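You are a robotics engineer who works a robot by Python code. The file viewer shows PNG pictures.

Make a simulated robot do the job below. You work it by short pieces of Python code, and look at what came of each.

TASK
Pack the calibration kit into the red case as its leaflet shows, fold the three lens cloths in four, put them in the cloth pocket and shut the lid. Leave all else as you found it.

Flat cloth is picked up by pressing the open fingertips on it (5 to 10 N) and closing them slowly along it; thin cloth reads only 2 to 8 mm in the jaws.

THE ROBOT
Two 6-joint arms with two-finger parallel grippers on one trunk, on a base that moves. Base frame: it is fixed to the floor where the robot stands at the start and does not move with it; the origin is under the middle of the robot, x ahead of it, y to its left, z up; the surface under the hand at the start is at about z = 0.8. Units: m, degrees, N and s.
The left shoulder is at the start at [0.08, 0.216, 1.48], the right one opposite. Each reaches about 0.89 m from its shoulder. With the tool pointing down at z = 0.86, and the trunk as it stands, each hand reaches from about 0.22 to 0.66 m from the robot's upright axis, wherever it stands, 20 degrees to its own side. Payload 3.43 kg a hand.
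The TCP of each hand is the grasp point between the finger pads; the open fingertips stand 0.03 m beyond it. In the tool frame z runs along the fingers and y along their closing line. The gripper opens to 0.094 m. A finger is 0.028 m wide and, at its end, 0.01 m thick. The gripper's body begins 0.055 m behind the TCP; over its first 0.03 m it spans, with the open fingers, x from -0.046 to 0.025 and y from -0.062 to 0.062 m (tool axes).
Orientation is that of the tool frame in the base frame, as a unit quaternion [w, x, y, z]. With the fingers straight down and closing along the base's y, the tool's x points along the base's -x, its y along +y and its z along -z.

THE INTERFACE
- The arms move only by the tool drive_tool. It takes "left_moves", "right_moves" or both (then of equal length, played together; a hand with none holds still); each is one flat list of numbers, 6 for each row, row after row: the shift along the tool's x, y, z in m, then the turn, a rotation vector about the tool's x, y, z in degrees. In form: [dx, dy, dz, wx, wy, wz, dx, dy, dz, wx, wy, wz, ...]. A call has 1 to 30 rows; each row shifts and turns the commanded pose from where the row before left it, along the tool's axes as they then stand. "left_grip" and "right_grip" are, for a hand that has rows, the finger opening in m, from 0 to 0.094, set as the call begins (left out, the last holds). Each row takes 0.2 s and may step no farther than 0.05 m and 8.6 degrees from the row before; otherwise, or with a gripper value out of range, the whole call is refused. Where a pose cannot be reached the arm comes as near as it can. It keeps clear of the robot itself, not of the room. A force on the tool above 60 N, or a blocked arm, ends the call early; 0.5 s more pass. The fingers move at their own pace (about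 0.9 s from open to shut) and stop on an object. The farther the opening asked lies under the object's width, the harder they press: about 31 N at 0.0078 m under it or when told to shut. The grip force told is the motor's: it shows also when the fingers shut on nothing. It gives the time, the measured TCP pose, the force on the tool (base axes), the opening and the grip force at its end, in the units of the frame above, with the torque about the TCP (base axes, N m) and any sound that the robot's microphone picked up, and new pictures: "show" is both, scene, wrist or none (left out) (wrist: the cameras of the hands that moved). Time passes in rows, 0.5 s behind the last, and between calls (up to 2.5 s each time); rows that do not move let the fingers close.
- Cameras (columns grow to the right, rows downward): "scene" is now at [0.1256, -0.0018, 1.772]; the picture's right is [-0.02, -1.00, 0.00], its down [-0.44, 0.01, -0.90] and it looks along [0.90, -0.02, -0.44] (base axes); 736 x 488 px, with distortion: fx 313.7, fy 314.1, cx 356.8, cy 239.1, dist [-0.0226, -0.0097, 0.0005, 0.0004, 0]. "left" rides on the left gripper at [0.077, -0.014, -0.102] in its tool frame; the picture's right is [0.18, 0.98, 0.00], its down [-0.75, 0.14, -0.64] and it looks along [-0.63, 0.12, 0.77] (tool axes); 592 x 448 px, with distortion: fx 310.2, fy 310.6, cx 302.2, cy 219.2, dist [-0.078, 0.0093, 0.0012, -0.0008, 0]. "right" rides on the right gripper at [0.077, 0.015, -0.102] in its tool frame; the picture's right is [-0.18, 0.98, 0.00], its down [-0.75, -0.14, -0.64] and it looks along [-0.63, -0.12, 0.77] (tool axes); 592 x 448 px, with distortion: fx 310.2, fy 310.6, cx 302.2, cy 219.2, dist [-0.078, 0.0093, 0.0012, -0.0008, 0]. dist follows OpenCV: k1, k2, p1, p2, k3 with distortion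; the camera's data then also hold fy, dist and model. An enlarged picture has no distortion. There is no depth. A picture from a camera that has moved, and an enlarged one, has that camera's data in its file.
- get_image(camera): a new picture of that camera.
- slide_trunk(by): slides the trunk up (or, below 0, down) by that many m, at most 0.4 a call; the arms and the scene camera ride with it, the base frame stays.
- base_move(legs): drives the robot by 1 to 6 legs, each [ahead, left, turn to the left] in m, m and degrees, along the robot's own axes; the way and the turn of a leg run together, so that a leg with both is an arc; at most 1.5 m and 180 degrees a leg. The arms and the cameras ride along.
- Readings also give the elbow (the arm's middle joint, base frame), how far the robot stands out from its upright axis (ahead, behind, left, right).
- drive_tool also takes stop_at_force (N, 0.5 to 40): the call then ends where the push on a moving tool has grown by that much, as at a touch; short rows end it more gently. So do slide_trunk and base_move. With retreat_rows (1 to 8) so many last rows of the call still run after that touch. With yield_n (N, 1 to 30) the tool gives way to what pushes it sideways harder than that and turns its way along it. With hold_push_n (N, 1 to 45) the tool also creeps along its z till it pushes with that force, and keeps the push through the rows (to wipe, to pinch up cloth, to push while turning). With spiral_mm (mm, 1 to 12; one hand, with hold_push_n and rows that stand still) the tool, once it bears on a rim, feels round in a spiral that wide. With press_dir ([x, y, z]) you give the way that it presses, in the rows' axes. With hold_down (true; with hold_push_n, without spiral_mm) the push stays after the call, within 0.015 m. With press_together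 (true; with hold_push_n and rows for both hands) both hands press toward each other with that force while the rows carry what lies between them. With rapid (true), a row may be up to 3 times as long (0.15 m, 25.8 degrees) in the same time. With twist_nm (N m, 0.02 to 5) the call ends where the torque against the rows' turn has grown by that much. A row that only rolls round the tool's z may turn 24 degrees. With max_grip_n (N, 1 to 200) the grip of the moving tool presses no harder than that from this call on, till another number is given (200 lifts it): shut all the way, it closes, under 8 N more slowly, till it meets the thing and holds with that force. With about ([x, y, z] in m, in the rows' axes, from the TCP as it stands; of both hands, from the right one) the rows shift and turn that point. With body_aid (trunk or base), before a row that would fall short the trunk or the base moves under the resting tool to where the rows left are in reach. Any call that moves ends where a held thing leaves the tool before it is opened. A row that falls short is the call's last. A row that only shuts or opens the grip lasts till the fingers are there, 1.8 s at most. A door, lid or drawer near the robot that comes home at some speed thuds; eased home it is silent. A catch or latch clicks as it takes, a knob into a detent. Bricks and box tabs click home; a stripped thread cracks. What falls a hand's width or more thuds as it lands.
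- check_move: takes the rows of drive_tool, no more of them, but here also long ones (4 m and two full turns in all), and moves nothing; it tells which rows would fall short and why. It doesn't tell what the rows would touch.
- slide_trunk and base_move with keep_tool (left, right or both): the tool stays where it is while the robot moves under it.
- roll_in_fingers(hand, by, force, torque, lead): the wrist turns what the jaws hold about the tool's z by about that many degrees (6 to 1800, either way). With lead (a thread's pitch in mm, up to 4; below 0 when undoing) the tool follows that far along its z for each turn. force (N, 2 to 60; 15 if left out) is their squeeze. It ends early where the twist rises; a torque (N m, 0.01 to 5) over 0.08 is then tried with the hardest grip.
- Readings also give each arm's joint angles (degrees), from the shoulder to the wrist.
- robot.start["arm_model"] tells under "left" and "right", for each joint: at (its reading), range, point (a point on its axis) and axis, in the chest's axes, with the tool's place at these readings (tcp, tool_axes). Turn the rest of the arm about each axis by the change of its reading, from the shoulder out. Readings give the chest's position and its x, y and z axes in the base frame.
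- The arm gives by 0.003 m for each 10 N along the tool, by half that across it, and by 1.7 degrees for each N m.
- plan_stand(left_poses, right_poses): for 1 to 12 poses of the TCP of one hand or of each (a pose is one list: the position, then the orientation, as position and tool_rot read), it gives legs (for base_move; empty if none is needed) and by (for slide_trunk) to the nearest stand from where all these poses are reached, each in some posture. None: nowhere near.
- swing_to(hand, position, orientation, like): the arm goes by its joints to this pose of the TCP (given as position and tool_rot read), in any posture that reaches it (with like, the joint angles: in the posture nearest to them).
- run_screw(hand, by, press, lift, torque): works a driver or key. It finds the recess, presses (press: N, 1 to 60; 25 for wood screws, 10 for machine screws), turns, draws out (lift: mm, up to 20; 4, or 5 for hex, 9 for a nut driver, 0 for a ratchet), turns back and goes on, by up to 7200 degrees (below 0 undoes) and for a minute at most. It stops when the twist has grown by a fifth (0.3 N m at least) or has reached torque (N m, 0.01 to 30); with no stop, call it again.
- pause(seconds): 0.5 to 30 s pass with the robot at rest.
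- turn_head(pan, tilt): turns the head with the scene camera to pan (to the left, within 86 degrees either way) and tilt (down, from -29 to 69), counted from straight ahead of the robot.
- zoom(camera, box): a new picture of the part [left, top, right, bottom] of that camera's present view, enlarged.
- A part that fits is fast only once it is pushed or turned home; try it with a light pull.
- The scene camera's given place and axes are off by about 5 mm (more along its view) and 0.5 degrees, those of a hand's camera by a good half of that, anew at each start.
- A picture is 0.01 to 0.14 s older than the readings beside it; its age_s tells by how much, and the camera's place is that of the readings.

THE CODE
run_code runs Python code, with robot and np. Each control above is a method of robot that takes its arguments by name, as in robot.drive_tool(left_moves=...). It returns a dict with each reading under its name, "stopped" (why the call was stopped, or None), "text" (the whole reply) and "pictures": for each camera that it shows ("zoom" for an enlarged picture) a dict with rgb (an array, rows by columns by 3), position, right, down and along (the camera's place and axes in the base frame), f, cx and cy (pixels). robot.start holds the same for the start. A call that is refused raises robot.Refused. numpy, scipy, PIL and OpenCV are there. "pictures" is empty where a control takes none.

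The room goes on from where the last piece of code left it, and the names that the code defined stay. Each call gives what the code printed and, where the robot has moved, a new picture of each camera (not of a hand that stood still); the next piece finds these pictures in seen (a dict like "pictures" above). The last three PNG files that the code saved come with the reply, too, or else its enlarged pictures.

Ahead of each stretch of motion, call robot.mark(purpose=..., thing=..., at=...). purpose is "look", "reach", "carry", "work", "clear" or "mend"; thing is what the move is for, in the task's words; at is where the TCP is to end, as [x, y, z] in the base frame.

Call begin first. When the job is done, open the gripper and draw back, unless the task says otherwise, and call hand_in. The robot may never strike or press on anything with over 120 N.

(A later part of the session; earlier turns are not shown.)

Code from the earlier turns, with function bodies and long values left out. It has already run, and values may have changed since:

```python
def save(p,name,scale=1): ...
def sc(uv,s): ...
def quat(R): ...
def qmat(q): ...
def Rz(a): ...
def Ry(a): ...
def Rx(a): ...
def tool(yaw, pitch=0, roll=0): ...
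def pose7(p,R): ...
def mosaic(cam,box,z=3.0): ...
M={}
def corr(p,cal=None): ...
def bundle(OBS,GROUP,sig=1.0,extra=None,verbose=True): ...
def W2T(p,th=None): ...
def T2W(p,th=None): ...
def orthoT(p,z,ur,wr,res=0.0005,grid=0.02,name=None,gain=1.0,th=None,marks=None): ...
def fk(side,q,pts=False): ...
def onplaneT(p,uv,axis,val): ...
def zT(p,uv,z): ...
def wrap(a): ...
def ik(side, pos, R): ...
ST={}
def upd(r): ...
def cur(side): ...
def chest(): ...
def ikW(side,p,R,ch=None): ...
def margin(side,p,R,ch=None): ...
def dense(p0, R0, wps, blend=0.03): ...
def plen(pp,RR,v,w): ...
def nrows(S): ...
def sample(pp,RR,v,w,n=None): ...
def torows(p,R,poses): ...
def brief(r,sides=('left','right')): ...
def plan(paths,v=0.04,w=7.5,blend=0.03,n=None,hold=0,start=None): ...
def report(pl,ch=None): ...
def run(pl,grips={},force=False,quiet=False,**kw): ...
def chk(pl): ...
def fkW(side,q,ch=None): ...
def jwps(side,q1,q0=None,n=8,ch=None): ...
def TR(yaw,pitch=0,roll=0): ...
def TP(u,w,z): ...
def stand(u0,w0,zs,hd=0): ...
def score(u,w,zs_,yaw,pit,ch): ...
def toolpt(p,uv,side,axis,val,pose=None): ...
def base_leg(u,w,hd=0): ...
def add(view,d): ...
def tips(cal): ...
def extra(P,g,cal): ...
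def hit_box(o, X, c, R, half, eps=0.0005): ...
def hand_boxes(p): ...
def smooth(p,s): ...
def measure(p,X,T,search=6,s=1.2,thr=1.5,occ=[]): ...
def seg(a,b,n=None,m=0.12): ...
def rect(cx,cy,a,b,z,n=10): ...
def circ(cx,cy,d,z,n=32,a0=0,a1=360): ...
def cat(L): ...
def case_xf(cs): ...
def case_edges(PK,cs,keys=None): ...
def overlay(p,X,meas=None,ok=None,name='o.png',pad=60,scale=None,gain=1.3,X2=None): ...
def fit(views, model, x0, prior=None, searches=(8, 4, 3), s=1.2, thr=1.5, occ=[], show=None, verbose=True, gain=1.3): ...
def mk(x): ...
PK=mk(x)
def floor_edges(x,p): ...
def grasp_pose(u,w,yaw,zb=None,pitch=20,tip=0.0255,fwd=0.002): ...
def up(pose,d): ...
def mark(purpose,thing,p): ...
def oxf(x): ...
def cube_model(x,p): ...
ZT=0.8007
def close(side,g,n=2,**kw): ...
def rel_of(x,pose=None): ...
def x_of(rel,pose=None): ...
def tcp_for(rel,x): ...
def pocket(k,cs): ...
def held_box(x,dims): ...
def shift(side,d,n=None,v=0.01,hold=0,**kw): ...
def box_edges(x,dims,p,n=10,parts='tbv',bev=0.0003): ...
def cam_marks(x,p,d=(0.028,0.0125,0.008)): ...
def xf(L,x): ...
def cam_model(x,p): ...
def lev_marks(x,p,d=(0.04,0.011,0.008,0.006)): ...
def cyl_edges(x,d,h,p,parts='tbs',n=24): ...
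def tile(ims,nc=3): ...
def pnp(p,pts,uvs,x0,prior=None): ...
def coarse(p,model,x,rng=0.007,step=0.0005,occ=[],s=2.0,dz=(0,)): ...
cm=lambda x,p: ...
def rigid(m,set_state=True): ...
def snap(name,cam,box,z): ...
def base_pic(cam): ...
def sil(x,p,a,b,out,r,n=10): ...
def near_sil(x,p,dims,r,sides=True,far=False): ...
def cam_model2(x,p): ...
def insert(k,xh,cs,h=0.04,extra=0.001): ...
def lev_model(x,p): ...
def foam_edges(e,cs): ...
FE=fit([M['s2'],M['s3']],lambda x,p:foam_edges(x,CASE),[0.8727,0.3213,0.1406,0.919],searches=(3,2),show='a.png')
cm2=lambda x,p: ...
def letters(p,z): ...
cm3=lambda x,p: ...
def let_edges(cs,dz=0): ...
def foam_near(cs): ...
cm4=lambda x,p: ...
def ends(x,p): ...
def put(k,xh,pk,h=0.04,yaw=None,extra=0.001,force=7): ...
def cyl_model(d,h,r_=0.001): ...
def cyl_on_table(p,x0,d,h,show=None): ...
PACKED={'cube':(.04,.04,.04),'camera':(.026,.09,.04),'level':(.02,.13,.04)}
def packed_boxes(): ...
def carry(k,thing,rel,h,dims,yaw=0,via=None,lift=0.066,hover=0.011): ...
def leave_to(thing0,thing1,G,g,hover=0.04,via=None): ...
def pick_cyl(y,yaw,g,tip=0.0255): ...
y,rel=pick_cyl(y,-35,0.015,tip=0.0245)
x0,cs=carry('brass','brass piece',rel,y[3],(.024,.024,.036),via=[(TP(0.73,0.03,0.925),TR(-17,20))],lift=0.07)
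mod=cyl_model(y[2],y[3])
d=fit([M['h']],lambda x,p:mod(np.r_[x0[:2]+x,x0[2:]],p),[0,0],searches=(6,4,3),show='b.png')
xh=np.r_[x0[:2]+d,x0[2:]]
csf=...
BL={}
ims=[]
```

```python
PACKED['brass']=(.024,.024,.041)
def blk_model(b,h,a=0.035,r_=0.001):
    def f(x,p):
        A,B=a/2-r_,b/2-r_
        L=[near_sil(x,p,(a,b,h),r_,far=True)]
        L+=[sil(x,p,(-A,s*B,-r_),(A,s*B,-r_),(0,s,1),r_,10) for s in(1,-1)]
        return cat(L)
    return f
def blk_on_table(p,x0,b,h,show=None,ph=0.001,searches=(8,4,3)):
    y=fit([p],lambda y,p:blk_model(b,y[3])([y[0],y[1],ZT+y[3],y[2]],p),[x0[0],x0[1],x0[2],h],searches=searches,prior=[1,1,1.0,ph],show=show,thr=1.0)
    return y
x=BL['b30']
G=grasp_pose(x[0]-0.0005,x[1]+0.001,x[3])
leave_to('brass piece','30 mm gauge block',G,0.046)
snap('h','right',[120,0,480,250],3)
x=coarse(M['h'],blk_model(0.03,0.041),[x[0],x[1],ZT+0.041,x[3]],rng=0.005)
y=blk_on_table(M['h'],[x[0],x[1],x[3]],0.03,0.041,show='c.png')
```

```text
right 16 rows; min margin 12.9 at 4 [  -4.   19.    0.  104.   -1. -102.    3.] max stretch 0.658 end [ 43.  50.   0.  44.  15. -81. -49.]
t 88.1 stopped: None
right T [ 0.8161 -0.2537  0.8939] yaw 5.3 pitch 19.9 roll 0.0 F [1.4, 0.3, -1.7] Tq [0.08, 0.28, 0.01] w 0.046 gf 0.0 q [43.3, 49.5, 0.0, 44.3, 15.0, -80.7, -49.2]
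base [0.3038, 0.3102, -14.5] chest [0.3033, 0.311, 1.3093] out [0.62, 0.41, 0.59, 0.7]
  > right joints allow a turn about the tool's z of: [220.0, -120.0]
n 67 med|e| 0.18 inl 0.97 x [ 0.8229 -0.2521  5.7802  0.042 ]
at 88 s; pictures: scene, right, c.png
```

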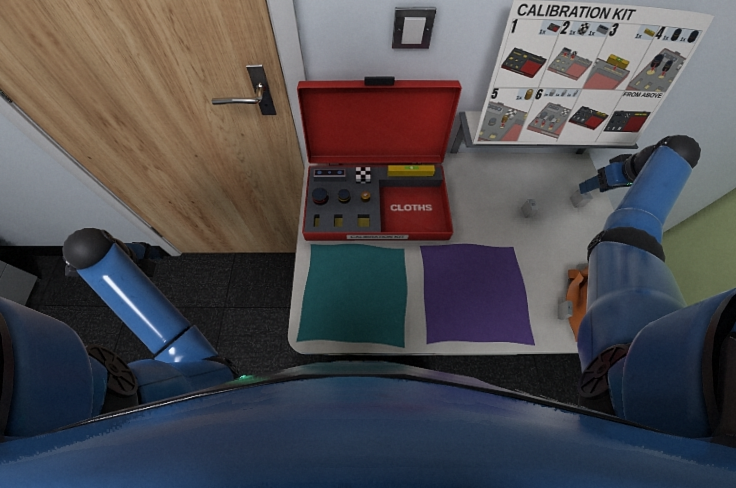

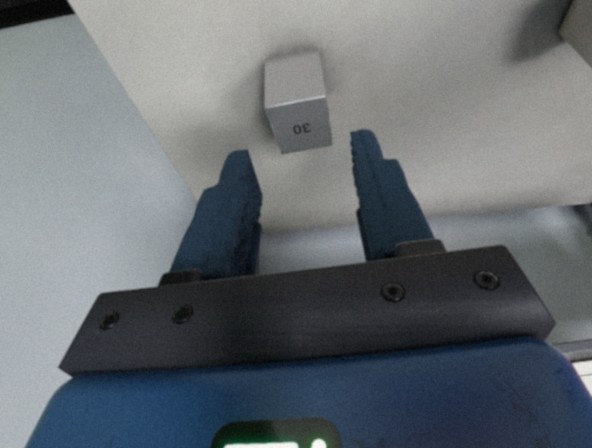

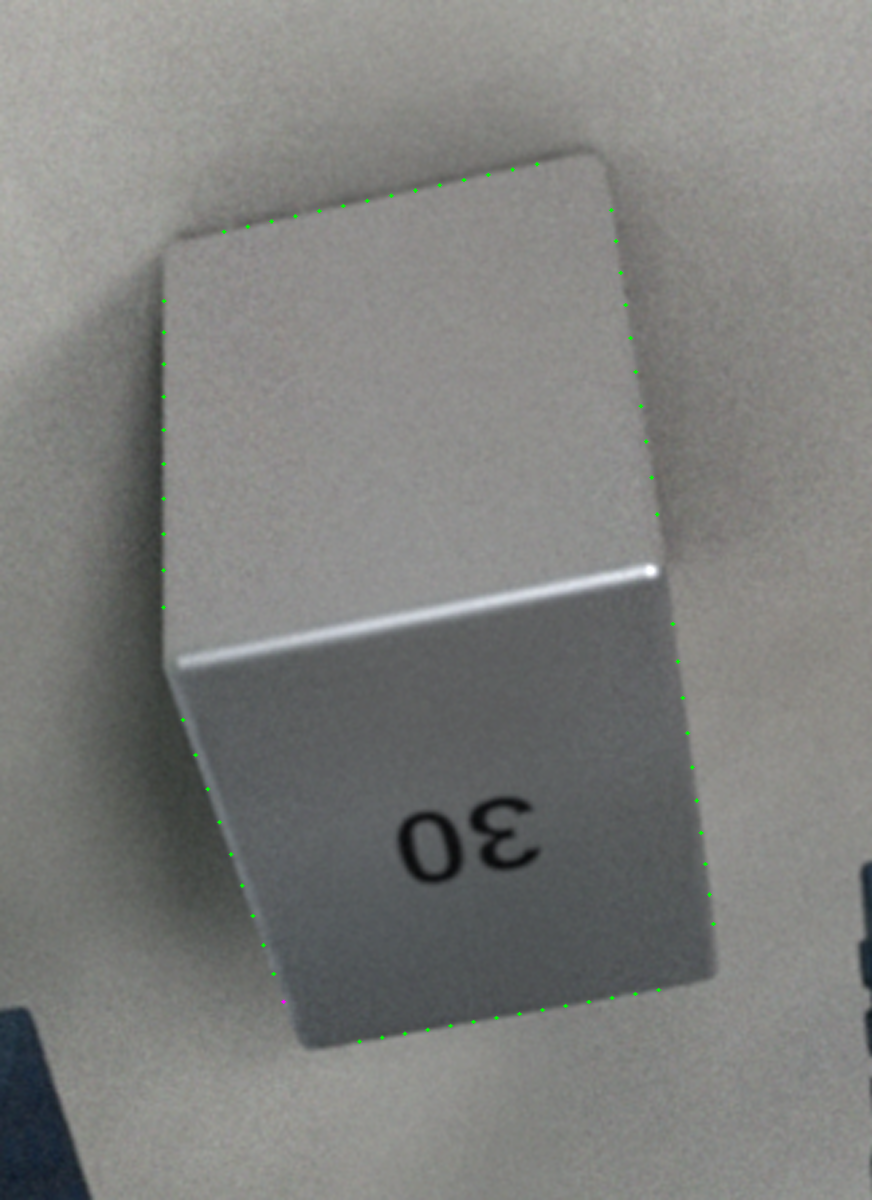

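```python
def pick_blk(y,b,g,pitch=20):
    G=grasp_pose(y[0],y[1],y[2],pitch=pitch,tip=0.0255+0.014*(np.sin(np.radians(pitch))-0.342))
    run(plan({'right':[G]},v=0.02),quiet=True)
    r=close('right',g,n=1); brief(r,['right'])
    snap('hg','right',[190,0,410,260],3)
    x=coarse(M['hg'],blk_model(b,y[3]),[y[0],y[1],ZT+y[3],y[2]],rng=0.002,step=0.00025)
    y2=blk_on_table(M['hg'],[x[0],x[1],y[2]],b,y[3],show='a.png',ph=0.0003,searches=(5,3,3))
    rel=rel_of(np.array([y2[0],y2[1],ZT+y2[3],y2[2],0,0]));print(rel[0])
    assert abs(ST['right_gripper_width']-b)<0.004
    return y2,rel
def held_blk(x0,b,h):
    d=fit([M['h']],lambda x,p:blk_model(b,h)(np.r_[x0[:2]+x[:2],x0[2],x0[3]+x[2],x0[4:]],p),[0,0,0],searches=(6,4,3),prior=[1,1,0.3],show='b.png')
    return np.r_[x0[:2]+d[:2],x0[2],x0[3]+d[2],x0[4:]]
y,rel=pick_blk(y,0.03,0.021)
x0,cs=carry('b30','30 mm gauge block',rel,y[3],(.035,.03,.042),lift=0.07)
xh=held_blk(x0,0.03,y[3]);print(xh)
```

```text
right 2 rows; min margin 32.5 at 1 [ 43.  51.   0.  35.  16. -73. -52.] max stretch 0.671 end [ 43.  51.   0.  35.  16. -73. -52.]
t 89.9 stopped: None
right T [ 0.8153 -0.2533  0.8545] yaw 5.8 pitch 19.9 roll -0.1 F [1.7, 0.2, -1.8] Tq [-0.12, 0.17, 0.06] w 0.0297 gf 26.8 q [43.3, 51.0, 0.0, 34.5, 15.6, -72.7, -51.9]
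base [0.3038, 0.3102, -14.5] chest [0.3032, 0.3104, 1.3093] out [0.62, 0.41, 0.59, 0.7]
  > right joints allow a turn about the tool's z of: [220.0, -120.0]
n 46 med|e| 0.18 inl 0.96 x [ 0.8231 -0.2524  5.7405  0.0422]
[-0.0034  0.0001  0.0136]
right 17 rows; min margin 8.1 at 14 [ -22.   14.    0.  112.   -8. -107.   19.] max stretch 0.663 end [ -29.   14.    0.  107.  -10. -103.   25.]
t 93.9 stopped: None
right T [0.728  0.3655 0.9052] yaw 0.2 pitch 19.9 roll -0.0 F [1.1, 0.1, -4.3] Tq [0.05, 0.3, 0.13] w 0.0297 gf 27.2 q [-29.0, 14.3, 0.0, 106.6, -9.7, -103.3, 25.2]
base [0.3038, 0.3101, -14.5] chest [0.3035, 0.3104, 1.3093] out [0.54, 0.41, 0.58, 0.35]
  > right joints allow a turn about the tool's z of: [140.0, -190.0]
n 92 med|e| 0.18 inl 1.00 x [-0.0008  0.0005  0.8422 -0.0233]
pocket [0.7366 0.3657 0.8422] part [ 0.7358  0.3656  0.8936  0.1235  0.1618 -0.0632]
n 45 med|e| 0.40 inl 0.98 x [-0.     -0.     -0.1217]
[ 0.7358  0.3656  0.8936  0.0018  0.1618 -0.0632]
at 94 s; pictures: scene, right, a.png, c.png, b.png
```

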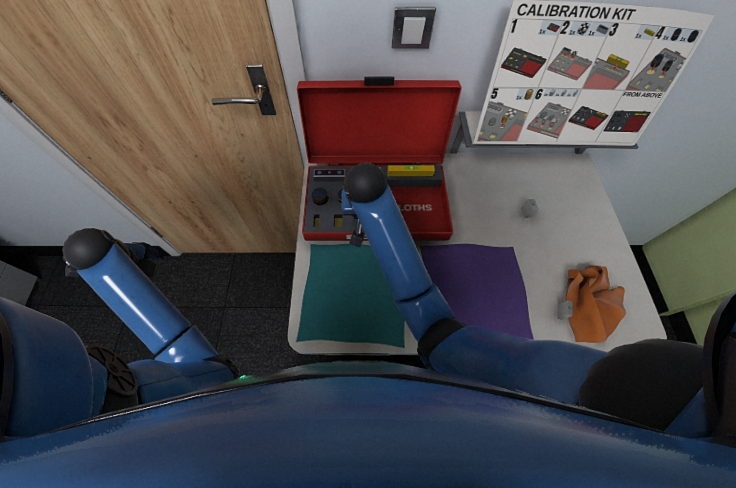

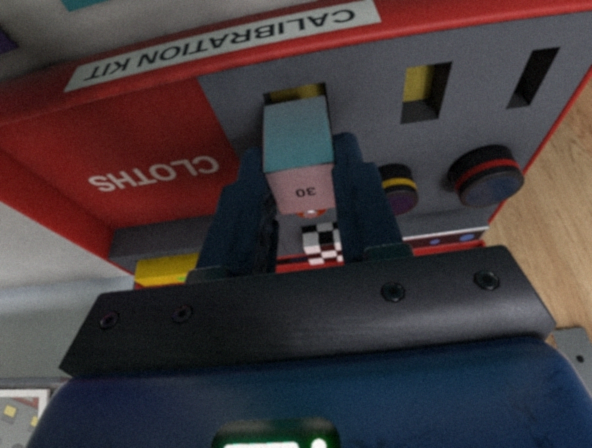

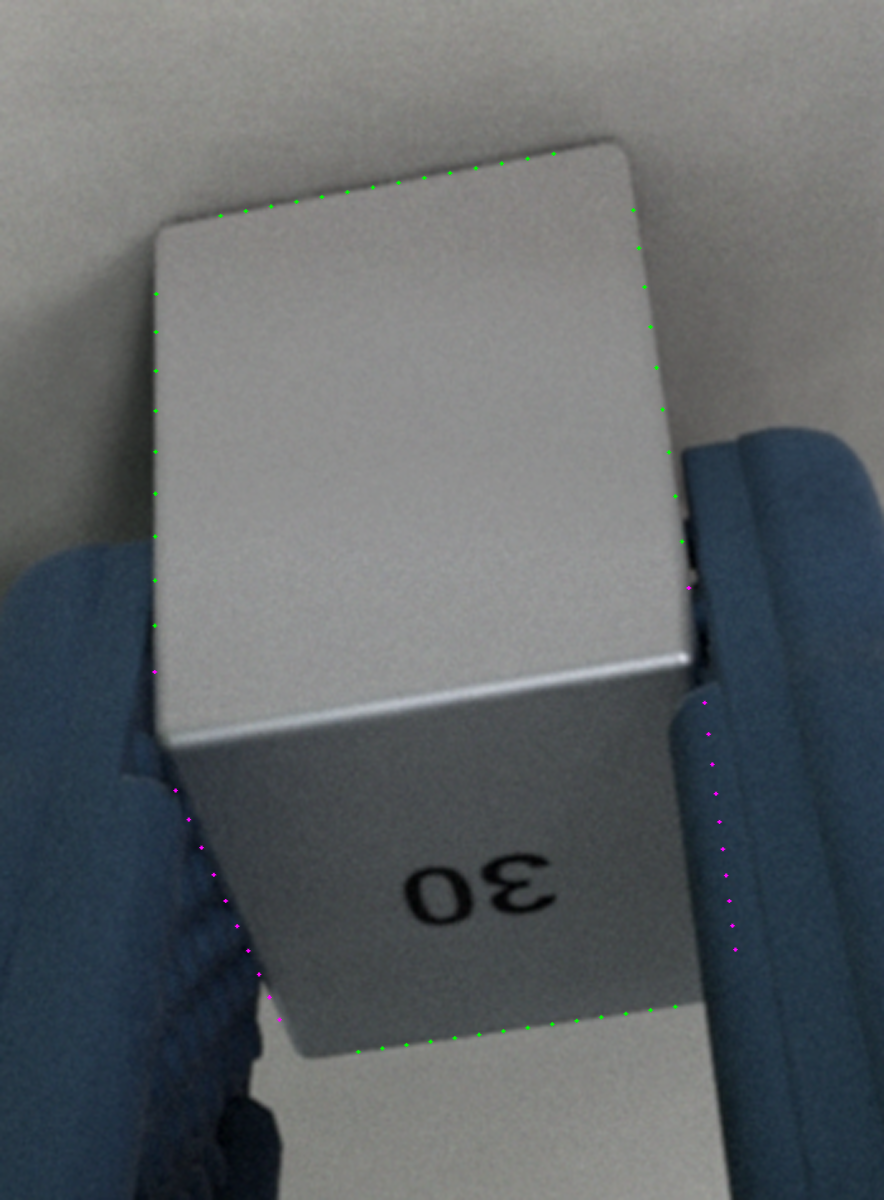

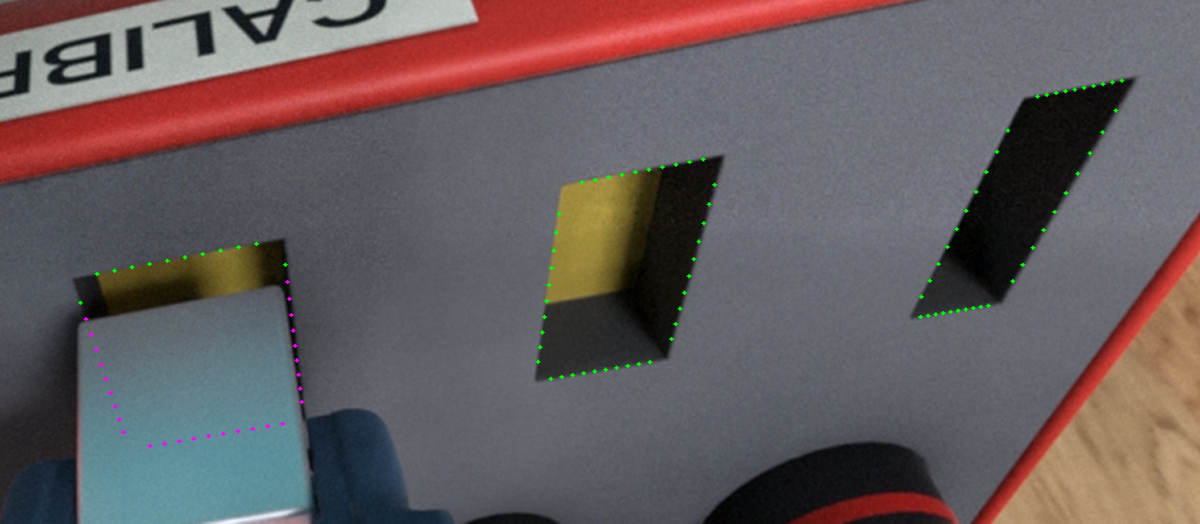

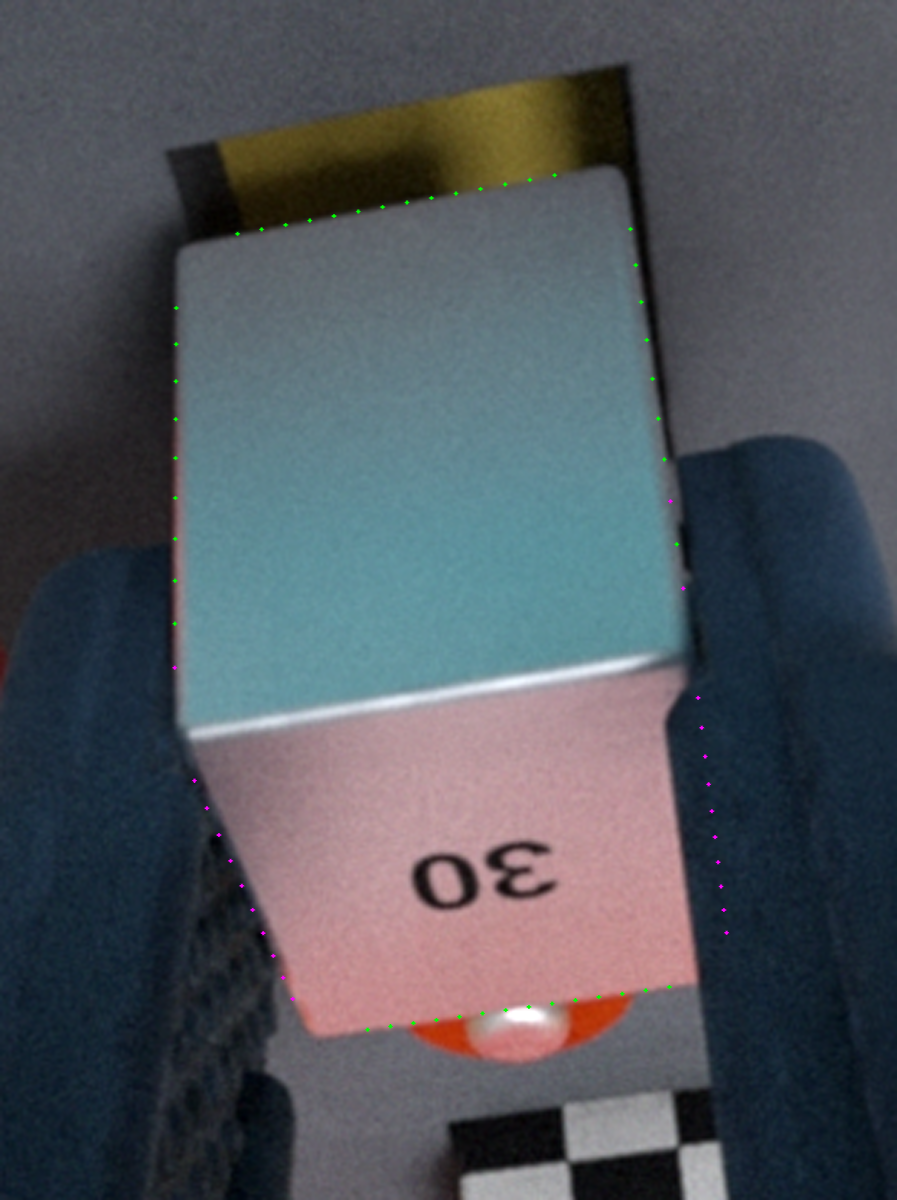

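```python
gap=put('b30',xh,pocket('b30',cs)-[0.0003,0,0],h=y[3],yaw=0)
save(base_pic('right'),'a.png')
if gap<0.001:
    PACKED['b30']=(.035,.03,.042)
    x=BL['b20']
    G=grasp_pose(x[0]-0.0005,x[1],x[3])
    leave_to('30 mm gauge block','20 mm gauge block',G,0.04)
    snap('h','right',[120,0,480,250],3)
    x=coarse(M['h'],blk_model(0.02,0.0415),[x[0],x[1],ZT+0.0415,x[3]],rng=0.004)
    y=blk_on_table(M['h'],[x[0],x[1],x[3]],0.02,0.0415,show='c.png')
```

```text
t 95.7 stopped: None
right T [0.7286 0.3659 0.8764] yaw 0.2 pitch 20.2 roll -0.1 F [2.3, -1.0, -3.3] Tq [0.21, 0.44, 0.05] w 0.0297 gf 27.4 q [-29.1, 12.5, 0.0, 103.5, -9.8, -98.0, 26.1]
base [0.3038, 0.3101, -14.5] chest [0.3036, 0.3106, 1.3093] out [0.54, 0.41, 0.59, 0.35]
  > right joints allow a turn about the tool's z of: [140.0, -190.0]
top now [ 0.7365  0.3659  0.8648 -0.0168 -0.33   -0.1724] pocket [0.7363 0.3657 0.8422] gap mm -1.3
right 13 rows; min margin 8.4 at 1 [ -26.   14.    0.  111.   -9. -107.   21.] max stretch 0.541 end [ 33.  25.   0.  88.  13. -97. -36.]
t 99.9 stopped: None
right T [ 0.7786 -0.0953  0.8938] yaw 6.1 pitch 19.9 roll 0.1 F [0.8, -1.1, -1.8] Tq [0.12, 0.24, 0.04] w 0.0396 gf 0.0 q [32.9, 24.9, 0.0, 88.2, 12.5, -97.2, -35.5]
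base [0.3038, 0.3102, -14.5] chest [0.3032, 0.311, 1.3093] out [0.59, 0.41, 0.59, 0.54]
  > right joints allow a turn about the tool's z of: [200.0, -130.0]
n 60 med|e| 0.15 inl 0.87 x [ 0.7874 -0.0942  6.4605  0.0421]
at 100 s; pictures: scene, right, a.png, c.png
```

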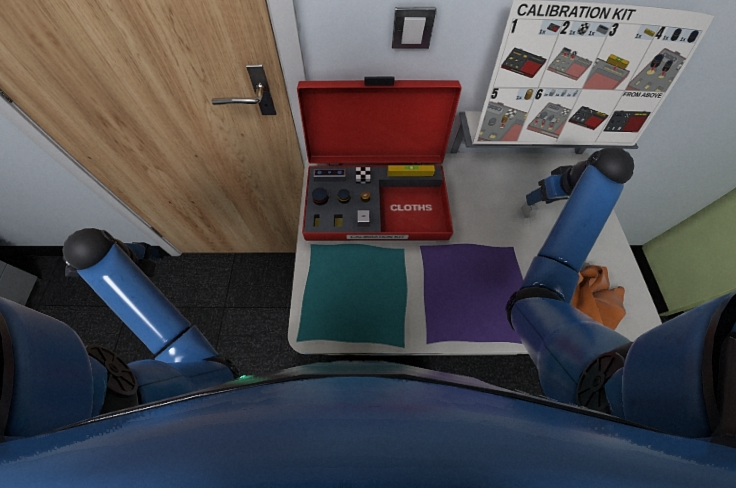

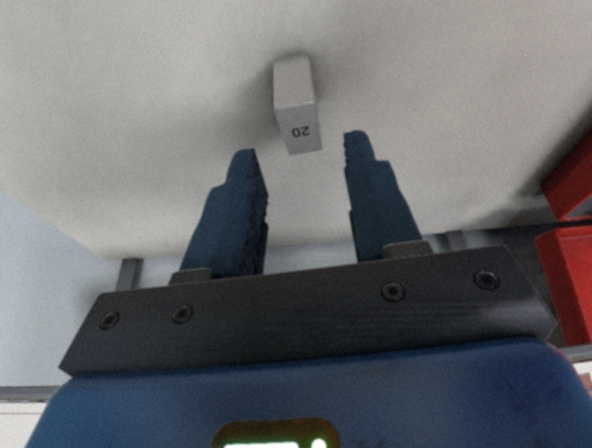

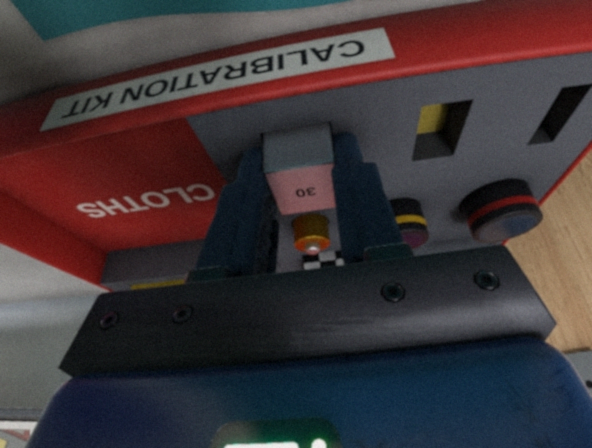

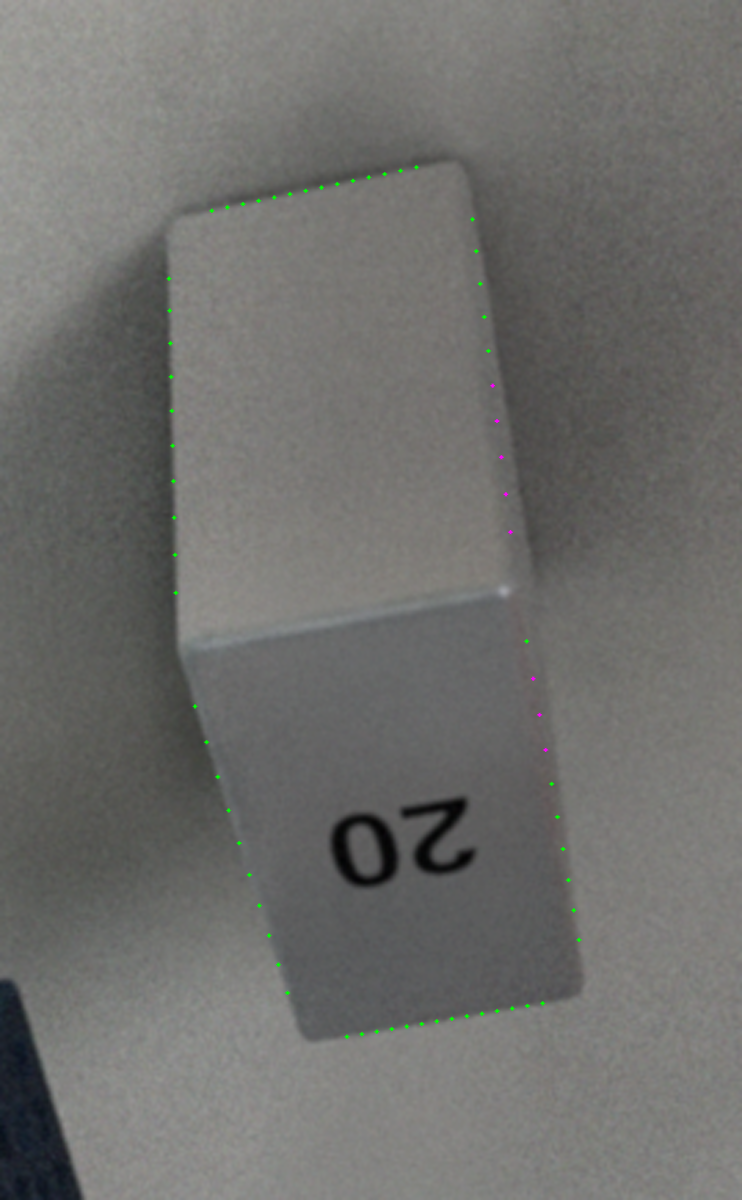

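```python
y,rel=pick_blk(y,0.02,0.011)
x0,cs=carry('b20','20 mm gauge block',rel,y[3],(.035,.02,.042),lift=0.08,hover=0.013)
xh=held_blk(x0,0.02,y[3]);print(xh)
```

```text
right 2 rows; min margin 21.0 at 0 [ 33.  24.   0.  86.  12. -94. -36.] max stretch 0.559 end [ 33.  23.   0.  83.  12. -91. -37.]
t 102.0 stopped: None
right T [ 0.7792 -0.0948  0.8544] yaw 6.7 pitch 19.9 roll 0.1 F [1.3, -0.3, -1.2] Tq [0.07, 0.19, -0.01] w 0.0196 gf 27.8 q [32.8, 23.4, 0.0, 83.4, 12.4, -91.1, -37.2]
base [0.3038, 0.3101, -14.5] chest [0.3034, 0.3102, 1.3092] out [0.59, 0.41, 0.58, 0.54]
  > right joints allow a turn about the tool's z of: [210.0, -130.0]
n 33 med|e| 0.07 inl 0.94 x [ 0.7873 -0.0931  6.4201  0.0425]
[-0.004   0.0007  0.0133]
right 15 rows; min margin 7.7 at 8 [  -6.   12.    0.  115.   -1. -107.    3.] max stretch 0.547 end [ -36.   20.    0.   99.  -12. -102.   32.]
t 105.6 stopped: None
right T [0.7287 0.4316 0.908 ] yaw 0.3 pitch 20.0 roll -0.1 F [1.5, 0.2, -3.1] Tq [0.04, 0.24, 0.07] w 0.0196 gf 28.1 q [-36.3, 19.6, 0.0, 99.2, -12.0, -102.2, 31.9]
base [0.3038, 0.3101, -14.5] chest [0.3034, 0.3105, 1.3093] out [0.54, 0.41, 0.58, 0.35]
  > right joints allow a turn about the tool's z of: [140.0, -200.0]
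n 62 med|e| 0.20 inl 1.00 x [-0.0007  0.0005  0.842  -0.0755]
pocket [0.7368 0.4328 0.842 ] part [ 0.7371  0.4323  0.8968  0.1175 -0.1208 -0.1086]
n 33 med|e| 0.59 inl 1.00 x [ 0.0001  0.0001 -0.0267]
[ 0.7371  0.4324  0.8968  0.0908 -0.1208 -0.1086]
at 106 s; pictures: scene, right, a.png, c.png, b.png
```

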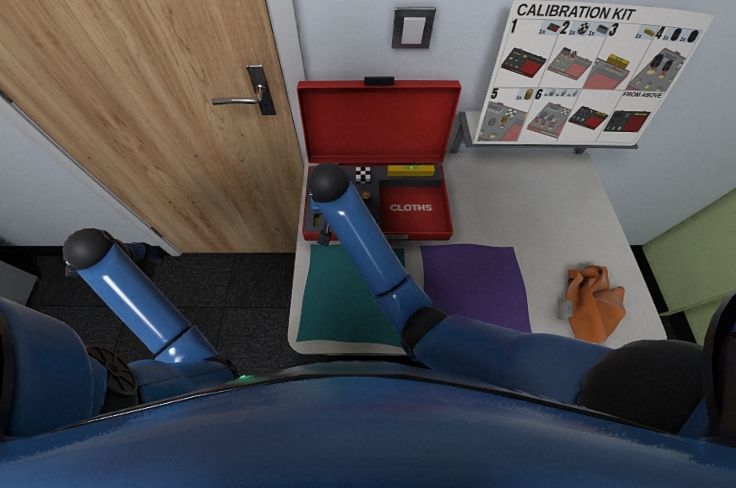

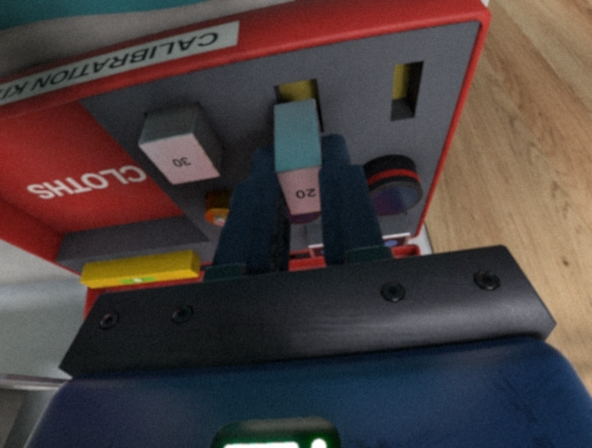

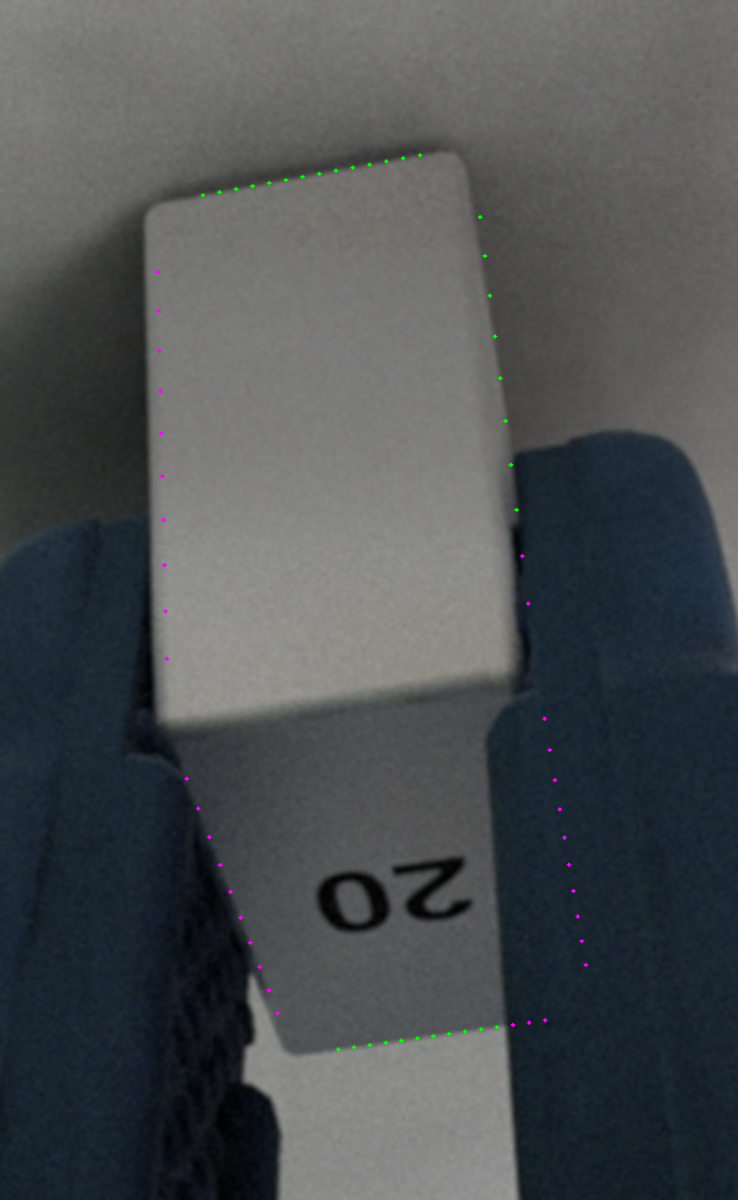

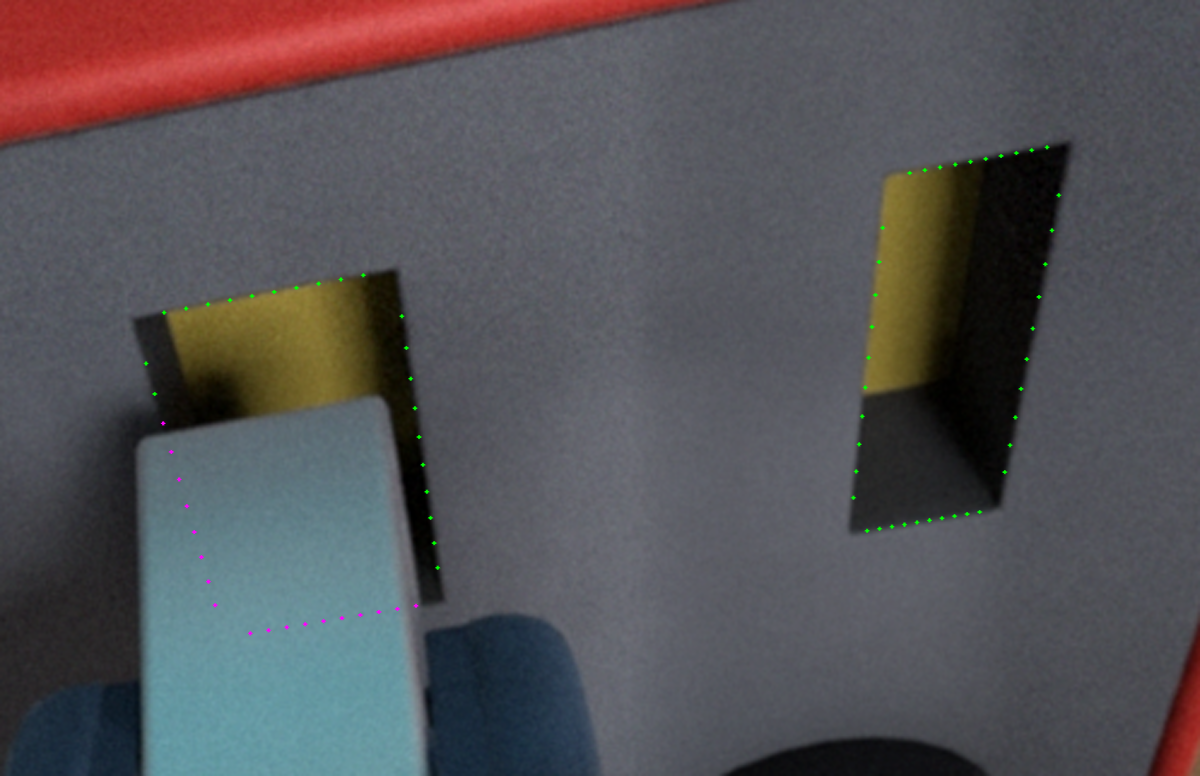

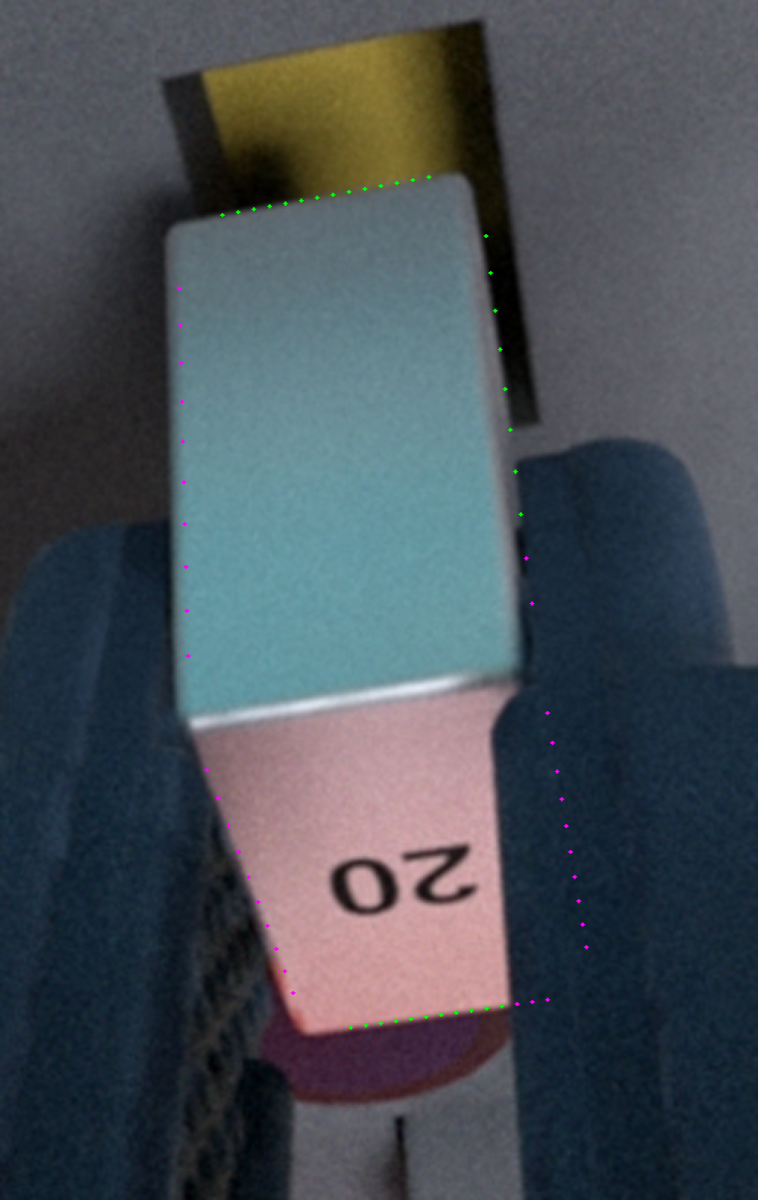

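```python
def blk_model(b,h,a=0.035,r_=0.001):
    def f(x,p):
        A,B,Hh=a/2-r_,b/2-r_,h-r_
        L=[near_sil(x,p,(a,b,h),r_,sides=False,far=True),sil(x,p,(-A,-B,-r_),(-A,-B,-Hh),(0,-1,0),r_,16),sil(x,p,(-A,-B,-r_),(A,-B,-r_),(0,-1,1),r_,10)]
        return cat(L)
    return f
r2=(np.array([rel[0][0],0.0001,rel[0][2]]),rel[1])
xh=held_blk(x_of(r2),0.02,y[3]);print(xh,rel_of(xh)[0])
assert abs(rel_of(xh)[0][1])<0.0004
gap=put('b20',xh,pocket('b20',cs)-[0.0003,0,0],h=y[3],yaw=0)
save(base_pic('right'),'a.png')
x=BL['b12']
for pit in(20,24,27):
    G=grasp_pose(x[0],x[1],x[3],pitch=pit)
    print(pit,[np.round(margin('right',*up(G,d))[0],1) for d in(0,0.04,0.06,0.08)],[np.round(margin('right',*up(grasp_pose(0.737,0.489,0,zb=0.8236,pitch=pit),d))[0],1) for d in(0,0.06)])
```

```text
n 40 med|e| 0.34 inl 1.00 x [ 0.0001 -0.0001 -0.0369]
[ 0.7371  0.4316  0.8968  0.0806 -0.1208 -0.1086] [-0.0041 -0.      0.0134]
t 107.4 stopped: None
right T [0.7286 0.4334 0.8762] yaw 0.3 pitch 20.1 roll -0.1 F [3.7, -1.2, -2.2] Tq [0.02, 0.25, 0.09] w 0.0196 gf 27.7 q [-36.5, 18.0, 0.0, 95.6, -12.0, -97.0, 33.2]
base [0.3038, 0.3101, -14.5] chest [0.3038, 0.3106, 1.3093] out [0.54, 0.41, 0.59, 0.35]
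  > right joints allow a turn about the tool's z of: [130.0, -200.0]
top now [ 0.737   0.4334  0.8651  0.0518 -0.2406 -0.2398] pocket [0.7365 0.4328 0.842 ] gap mm -1.3
20 [np.float64(14.5), np.float64(6.9), np.float64(3.0), np.float64(-1.0)] [np.float64(19.6), np.float64(10.4)]
24 [np.float64(18.2), np.float64(10.7), np.float64(6.8), np.float64(2.8)] [np.float64(22.4), np.float64(13.2)]
27 [np.float64(21.0), np.float64(13.5), np.float64(9.7), np.float64(5.8)] [np.float64(24.6), np.float64(15.4)]
at 107 s; pictures: scene, right, b.png, a.png
```

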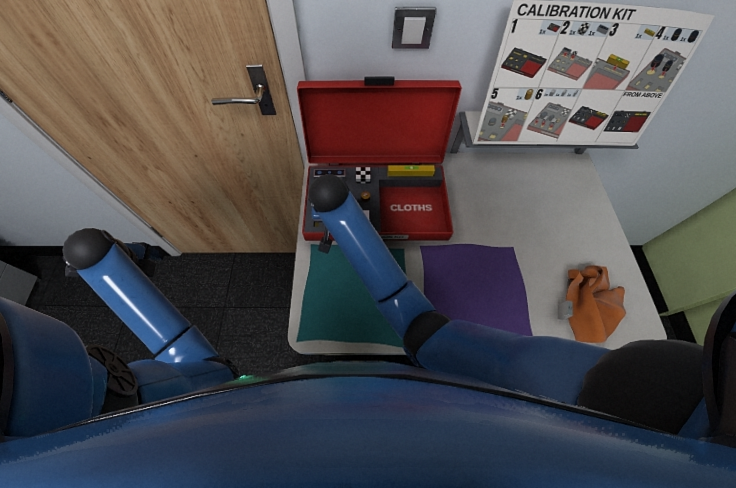

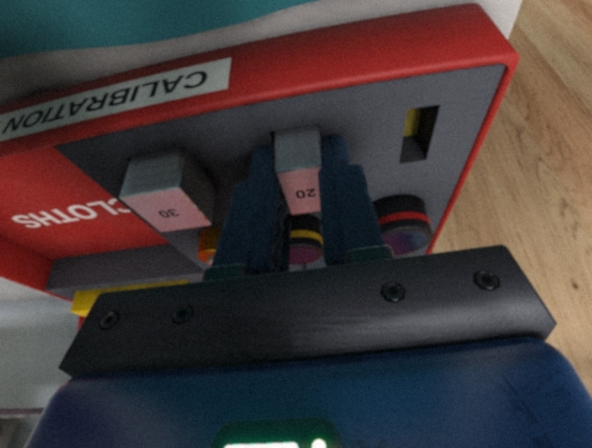

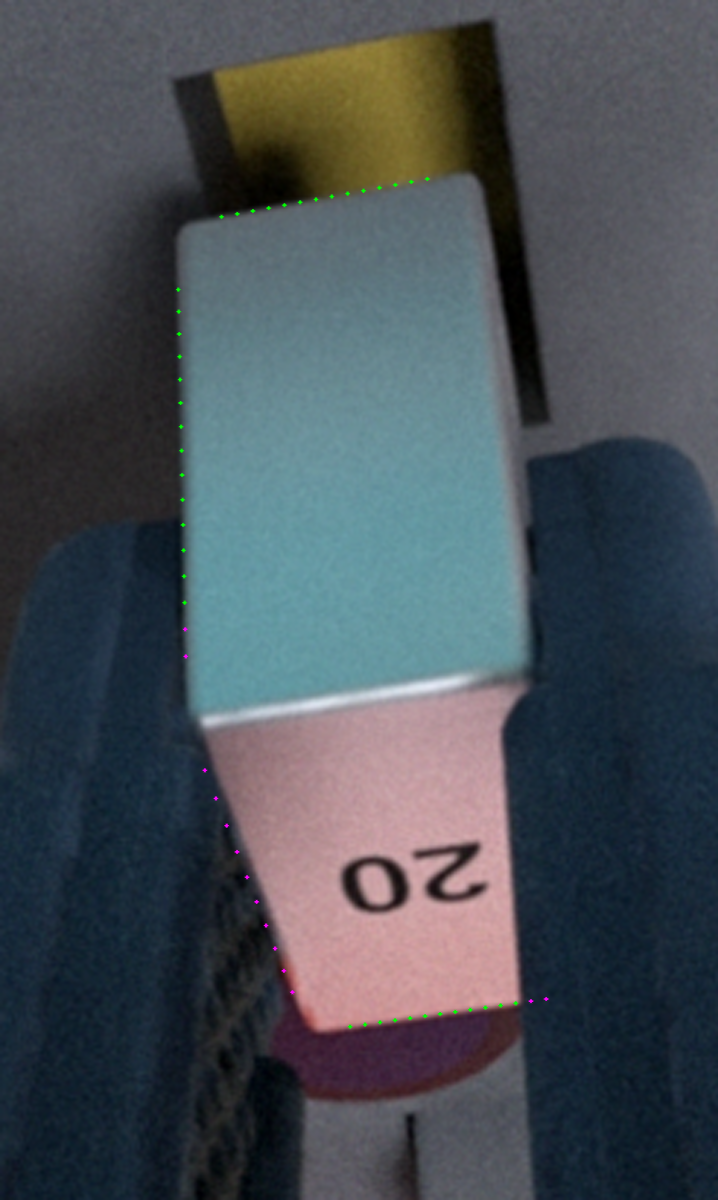

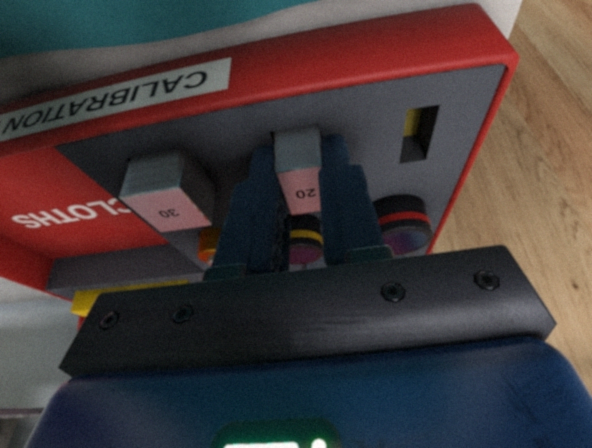

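```python
PACKED['b20']=(.035,.02,.042)
x=BL['b12']
G=grasp_pose(x[0],x[1]+0.001,x[3],pitch=24,tip=0.0264)
p0,R0=cur('right')
pl=plan({'right':[(p0+[0,0,0.052],R0),(TP(0.67,0.15,0.912),TR(-5,24)),(TP(0.54,-0.06,0.897),TR(-14,24)),up(G,0.037)]},v=0.047,w=8,blend=0.025)
report(pl);chk(pl)
mark('clear','20 mm gauge block',p0+[0,0,0.04]);close('right',0.029,n=1)
mark('reach','12 mm gauge block',G[0])
r=run(pl)
snap('h','right',[120,0,480,250],3)
x=coarse(M['h'],blk_model(0.012,0.042),[x[0],x[1],ZT+0.042,x[3]],rng=0.004)
y=blk_on_table(M['h'],[x[0],x[1],x[3]],0.012,0.042,show='c.png')
```

```text
right 15 rows; min margin 8.7 at 2 [ -30.   13.    0.  112.  -11. -106.   26.] max stretch 0.502 end [  64.   -9.    0.  130.   18. -104.  -41.]
every row is in reach
right 15 rows; min margin 8.8 at 2 [ -30.   13.    0.  112.  -11. -106.   26.] max stretch 0.502 end [  64.   -9.    0.  130.   18. -104.  -41.]
t 112.3 stopped: None
right T [ 0.4926 -0.103   0.8887] yaw -16.2 pitch 23.9 roll 0.3 F [1.6, 0.1, -1.0] Tq [-0.01, 0.32, 0.05] w 0.0297 gf 0.1 q [64.3, -9.2, 0.0, 130.0, 18.3, -103.7, -40.8]
base [0.3038, 0.3101, -14.5] chest [0.3032, 0.3106, 1.3093] out [0.42, 0.41, 0.58, 0.53]
  > right joints allow a turn about the tool's z of: [210.0, -130.0]
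n 53 med|e| 0.11 inl 0.85 x [  0.5032  -0.107  -16.2034   0.042 ]
at 112 s; pictures: scene, right, c.png
```

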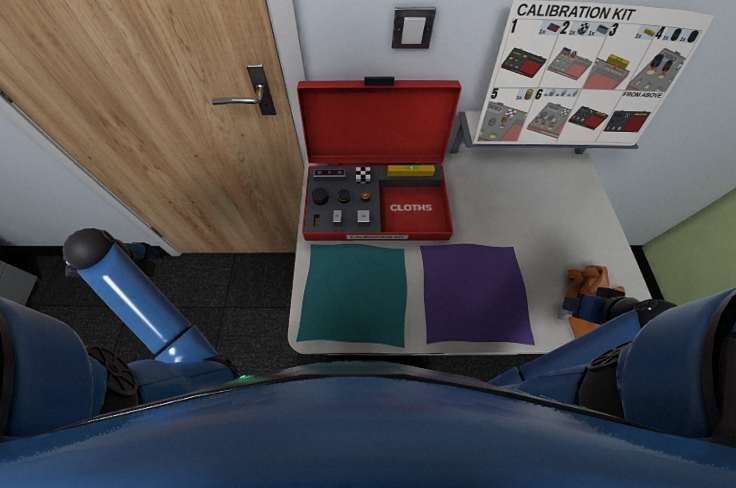

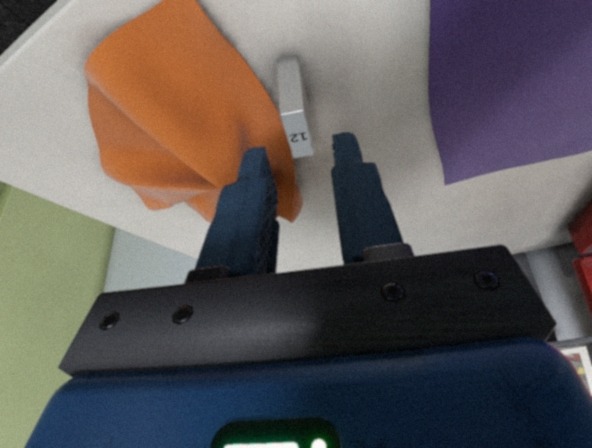

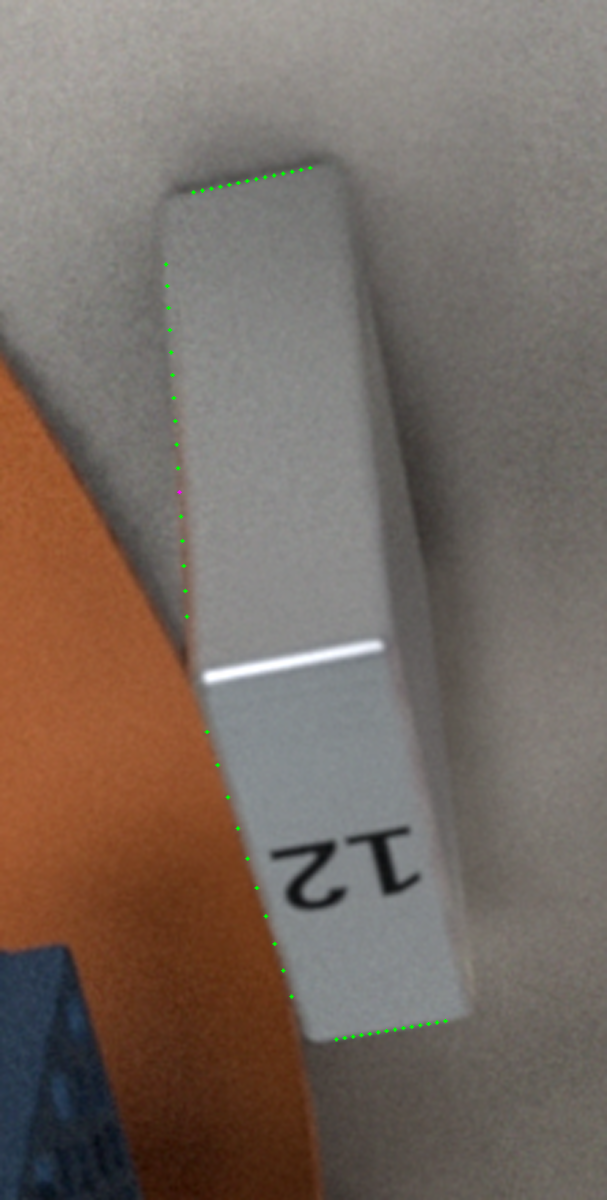

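```python
y,rel=pick_blk(y,0.012,0.003,pitch=24)
print(rel[0]); rel=(np.array([rel[0][0],0.0001,rel[0][2]]),rel[1])
x0,cs=carry('b12','12 mm gauge block',rel,y[3],(.035,.012,.042),lift=0.04,hover=0.013,via=[(TP(0.65,0.14,0.915),TR(-8,24)),(TP(0.70,0.35,0.936),TR(-2,24))])
xh=held_blk(x0,0.012,y[3]);print(xh,rel_of(xh)[0])
```

```text
right 2 rows; min margin 14.7 at 0 [  64.  -10.    0.  128.   18. -100.  -42.] max stretch 0.381 end [ 64. -11.   0. 125.  18. -97. -43.]
t 113.9 stopped: None
right T [ 0.4931 -0.1042  0.8551] yaw -16.7 pitch 24.0 roll -0.2 F [2.7, -0.6, -0.2] Tq [0.09, 0.47, -0.04] w 0.0114 gf 25.5 q [64.1, -11.4, 0.0, 125.4, 17.5, -96.8, -42.6]
base [0.3038, 0.3101, -14.5] chest [0.303, 0.3107, 1.3093] out [0.42, 0.41, 0.59, 0.53]
  > right joints allow a turn about the tool's z of: [210.0, -130.0]
n 30 med|e| 0.11 inl 1.00 x [  0.5034  -0.1071 -16.4534   0.0421]
[-0.0048  0.0002  0.0156]
[-0.0048  0.0002  0.0156]
right 17 rows; min margin 8.6 at 11 [ -26.    7.    0.  121.  -12. -106.   24.] max stretch 0.523 end [-43.  23.   0.  93. -16. -98.  39.]
t 117.8 stopped: None
right T [0.7243 0.49   0.9072] yaw -0.1 pitch 23.6 roll -0.0 F [2.5, -0.9, -2.0] Tq [0.21, 0.44, 0.11] w 0.0114 gf 25.5 q [-43.2, 23.1, 0.0, 92.7, -16.3, -97.9, 38.7]
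base [0.3038, 0.3101, -14.5] chest [0.3031, 0.3101, 1.3093] out [0.54, 0.41, 0.58, 0.35]
  > right joints allow a turn about the tool's z of: [130.0, -210.0]
n 21 med|e| 0.11 inl 1.00 x [-0.0006  0.0006  0.8418  0.0079]
pocket [0.7367 0.4897 0.8418] part [0.7349 0.49   0.8948 0.01   0.4282 0.0513]
n 30 med|e| 0.26 inl 1.00 x [-0.      0.0001 -0.0452]
[ 0.7349  0.4902  0.8948 -0.0351  0.4282  0.0513] [-0.0048  0.0002  0.0156]
at 118 s; pictures: scene, right, a.png, c.png, b.png
```

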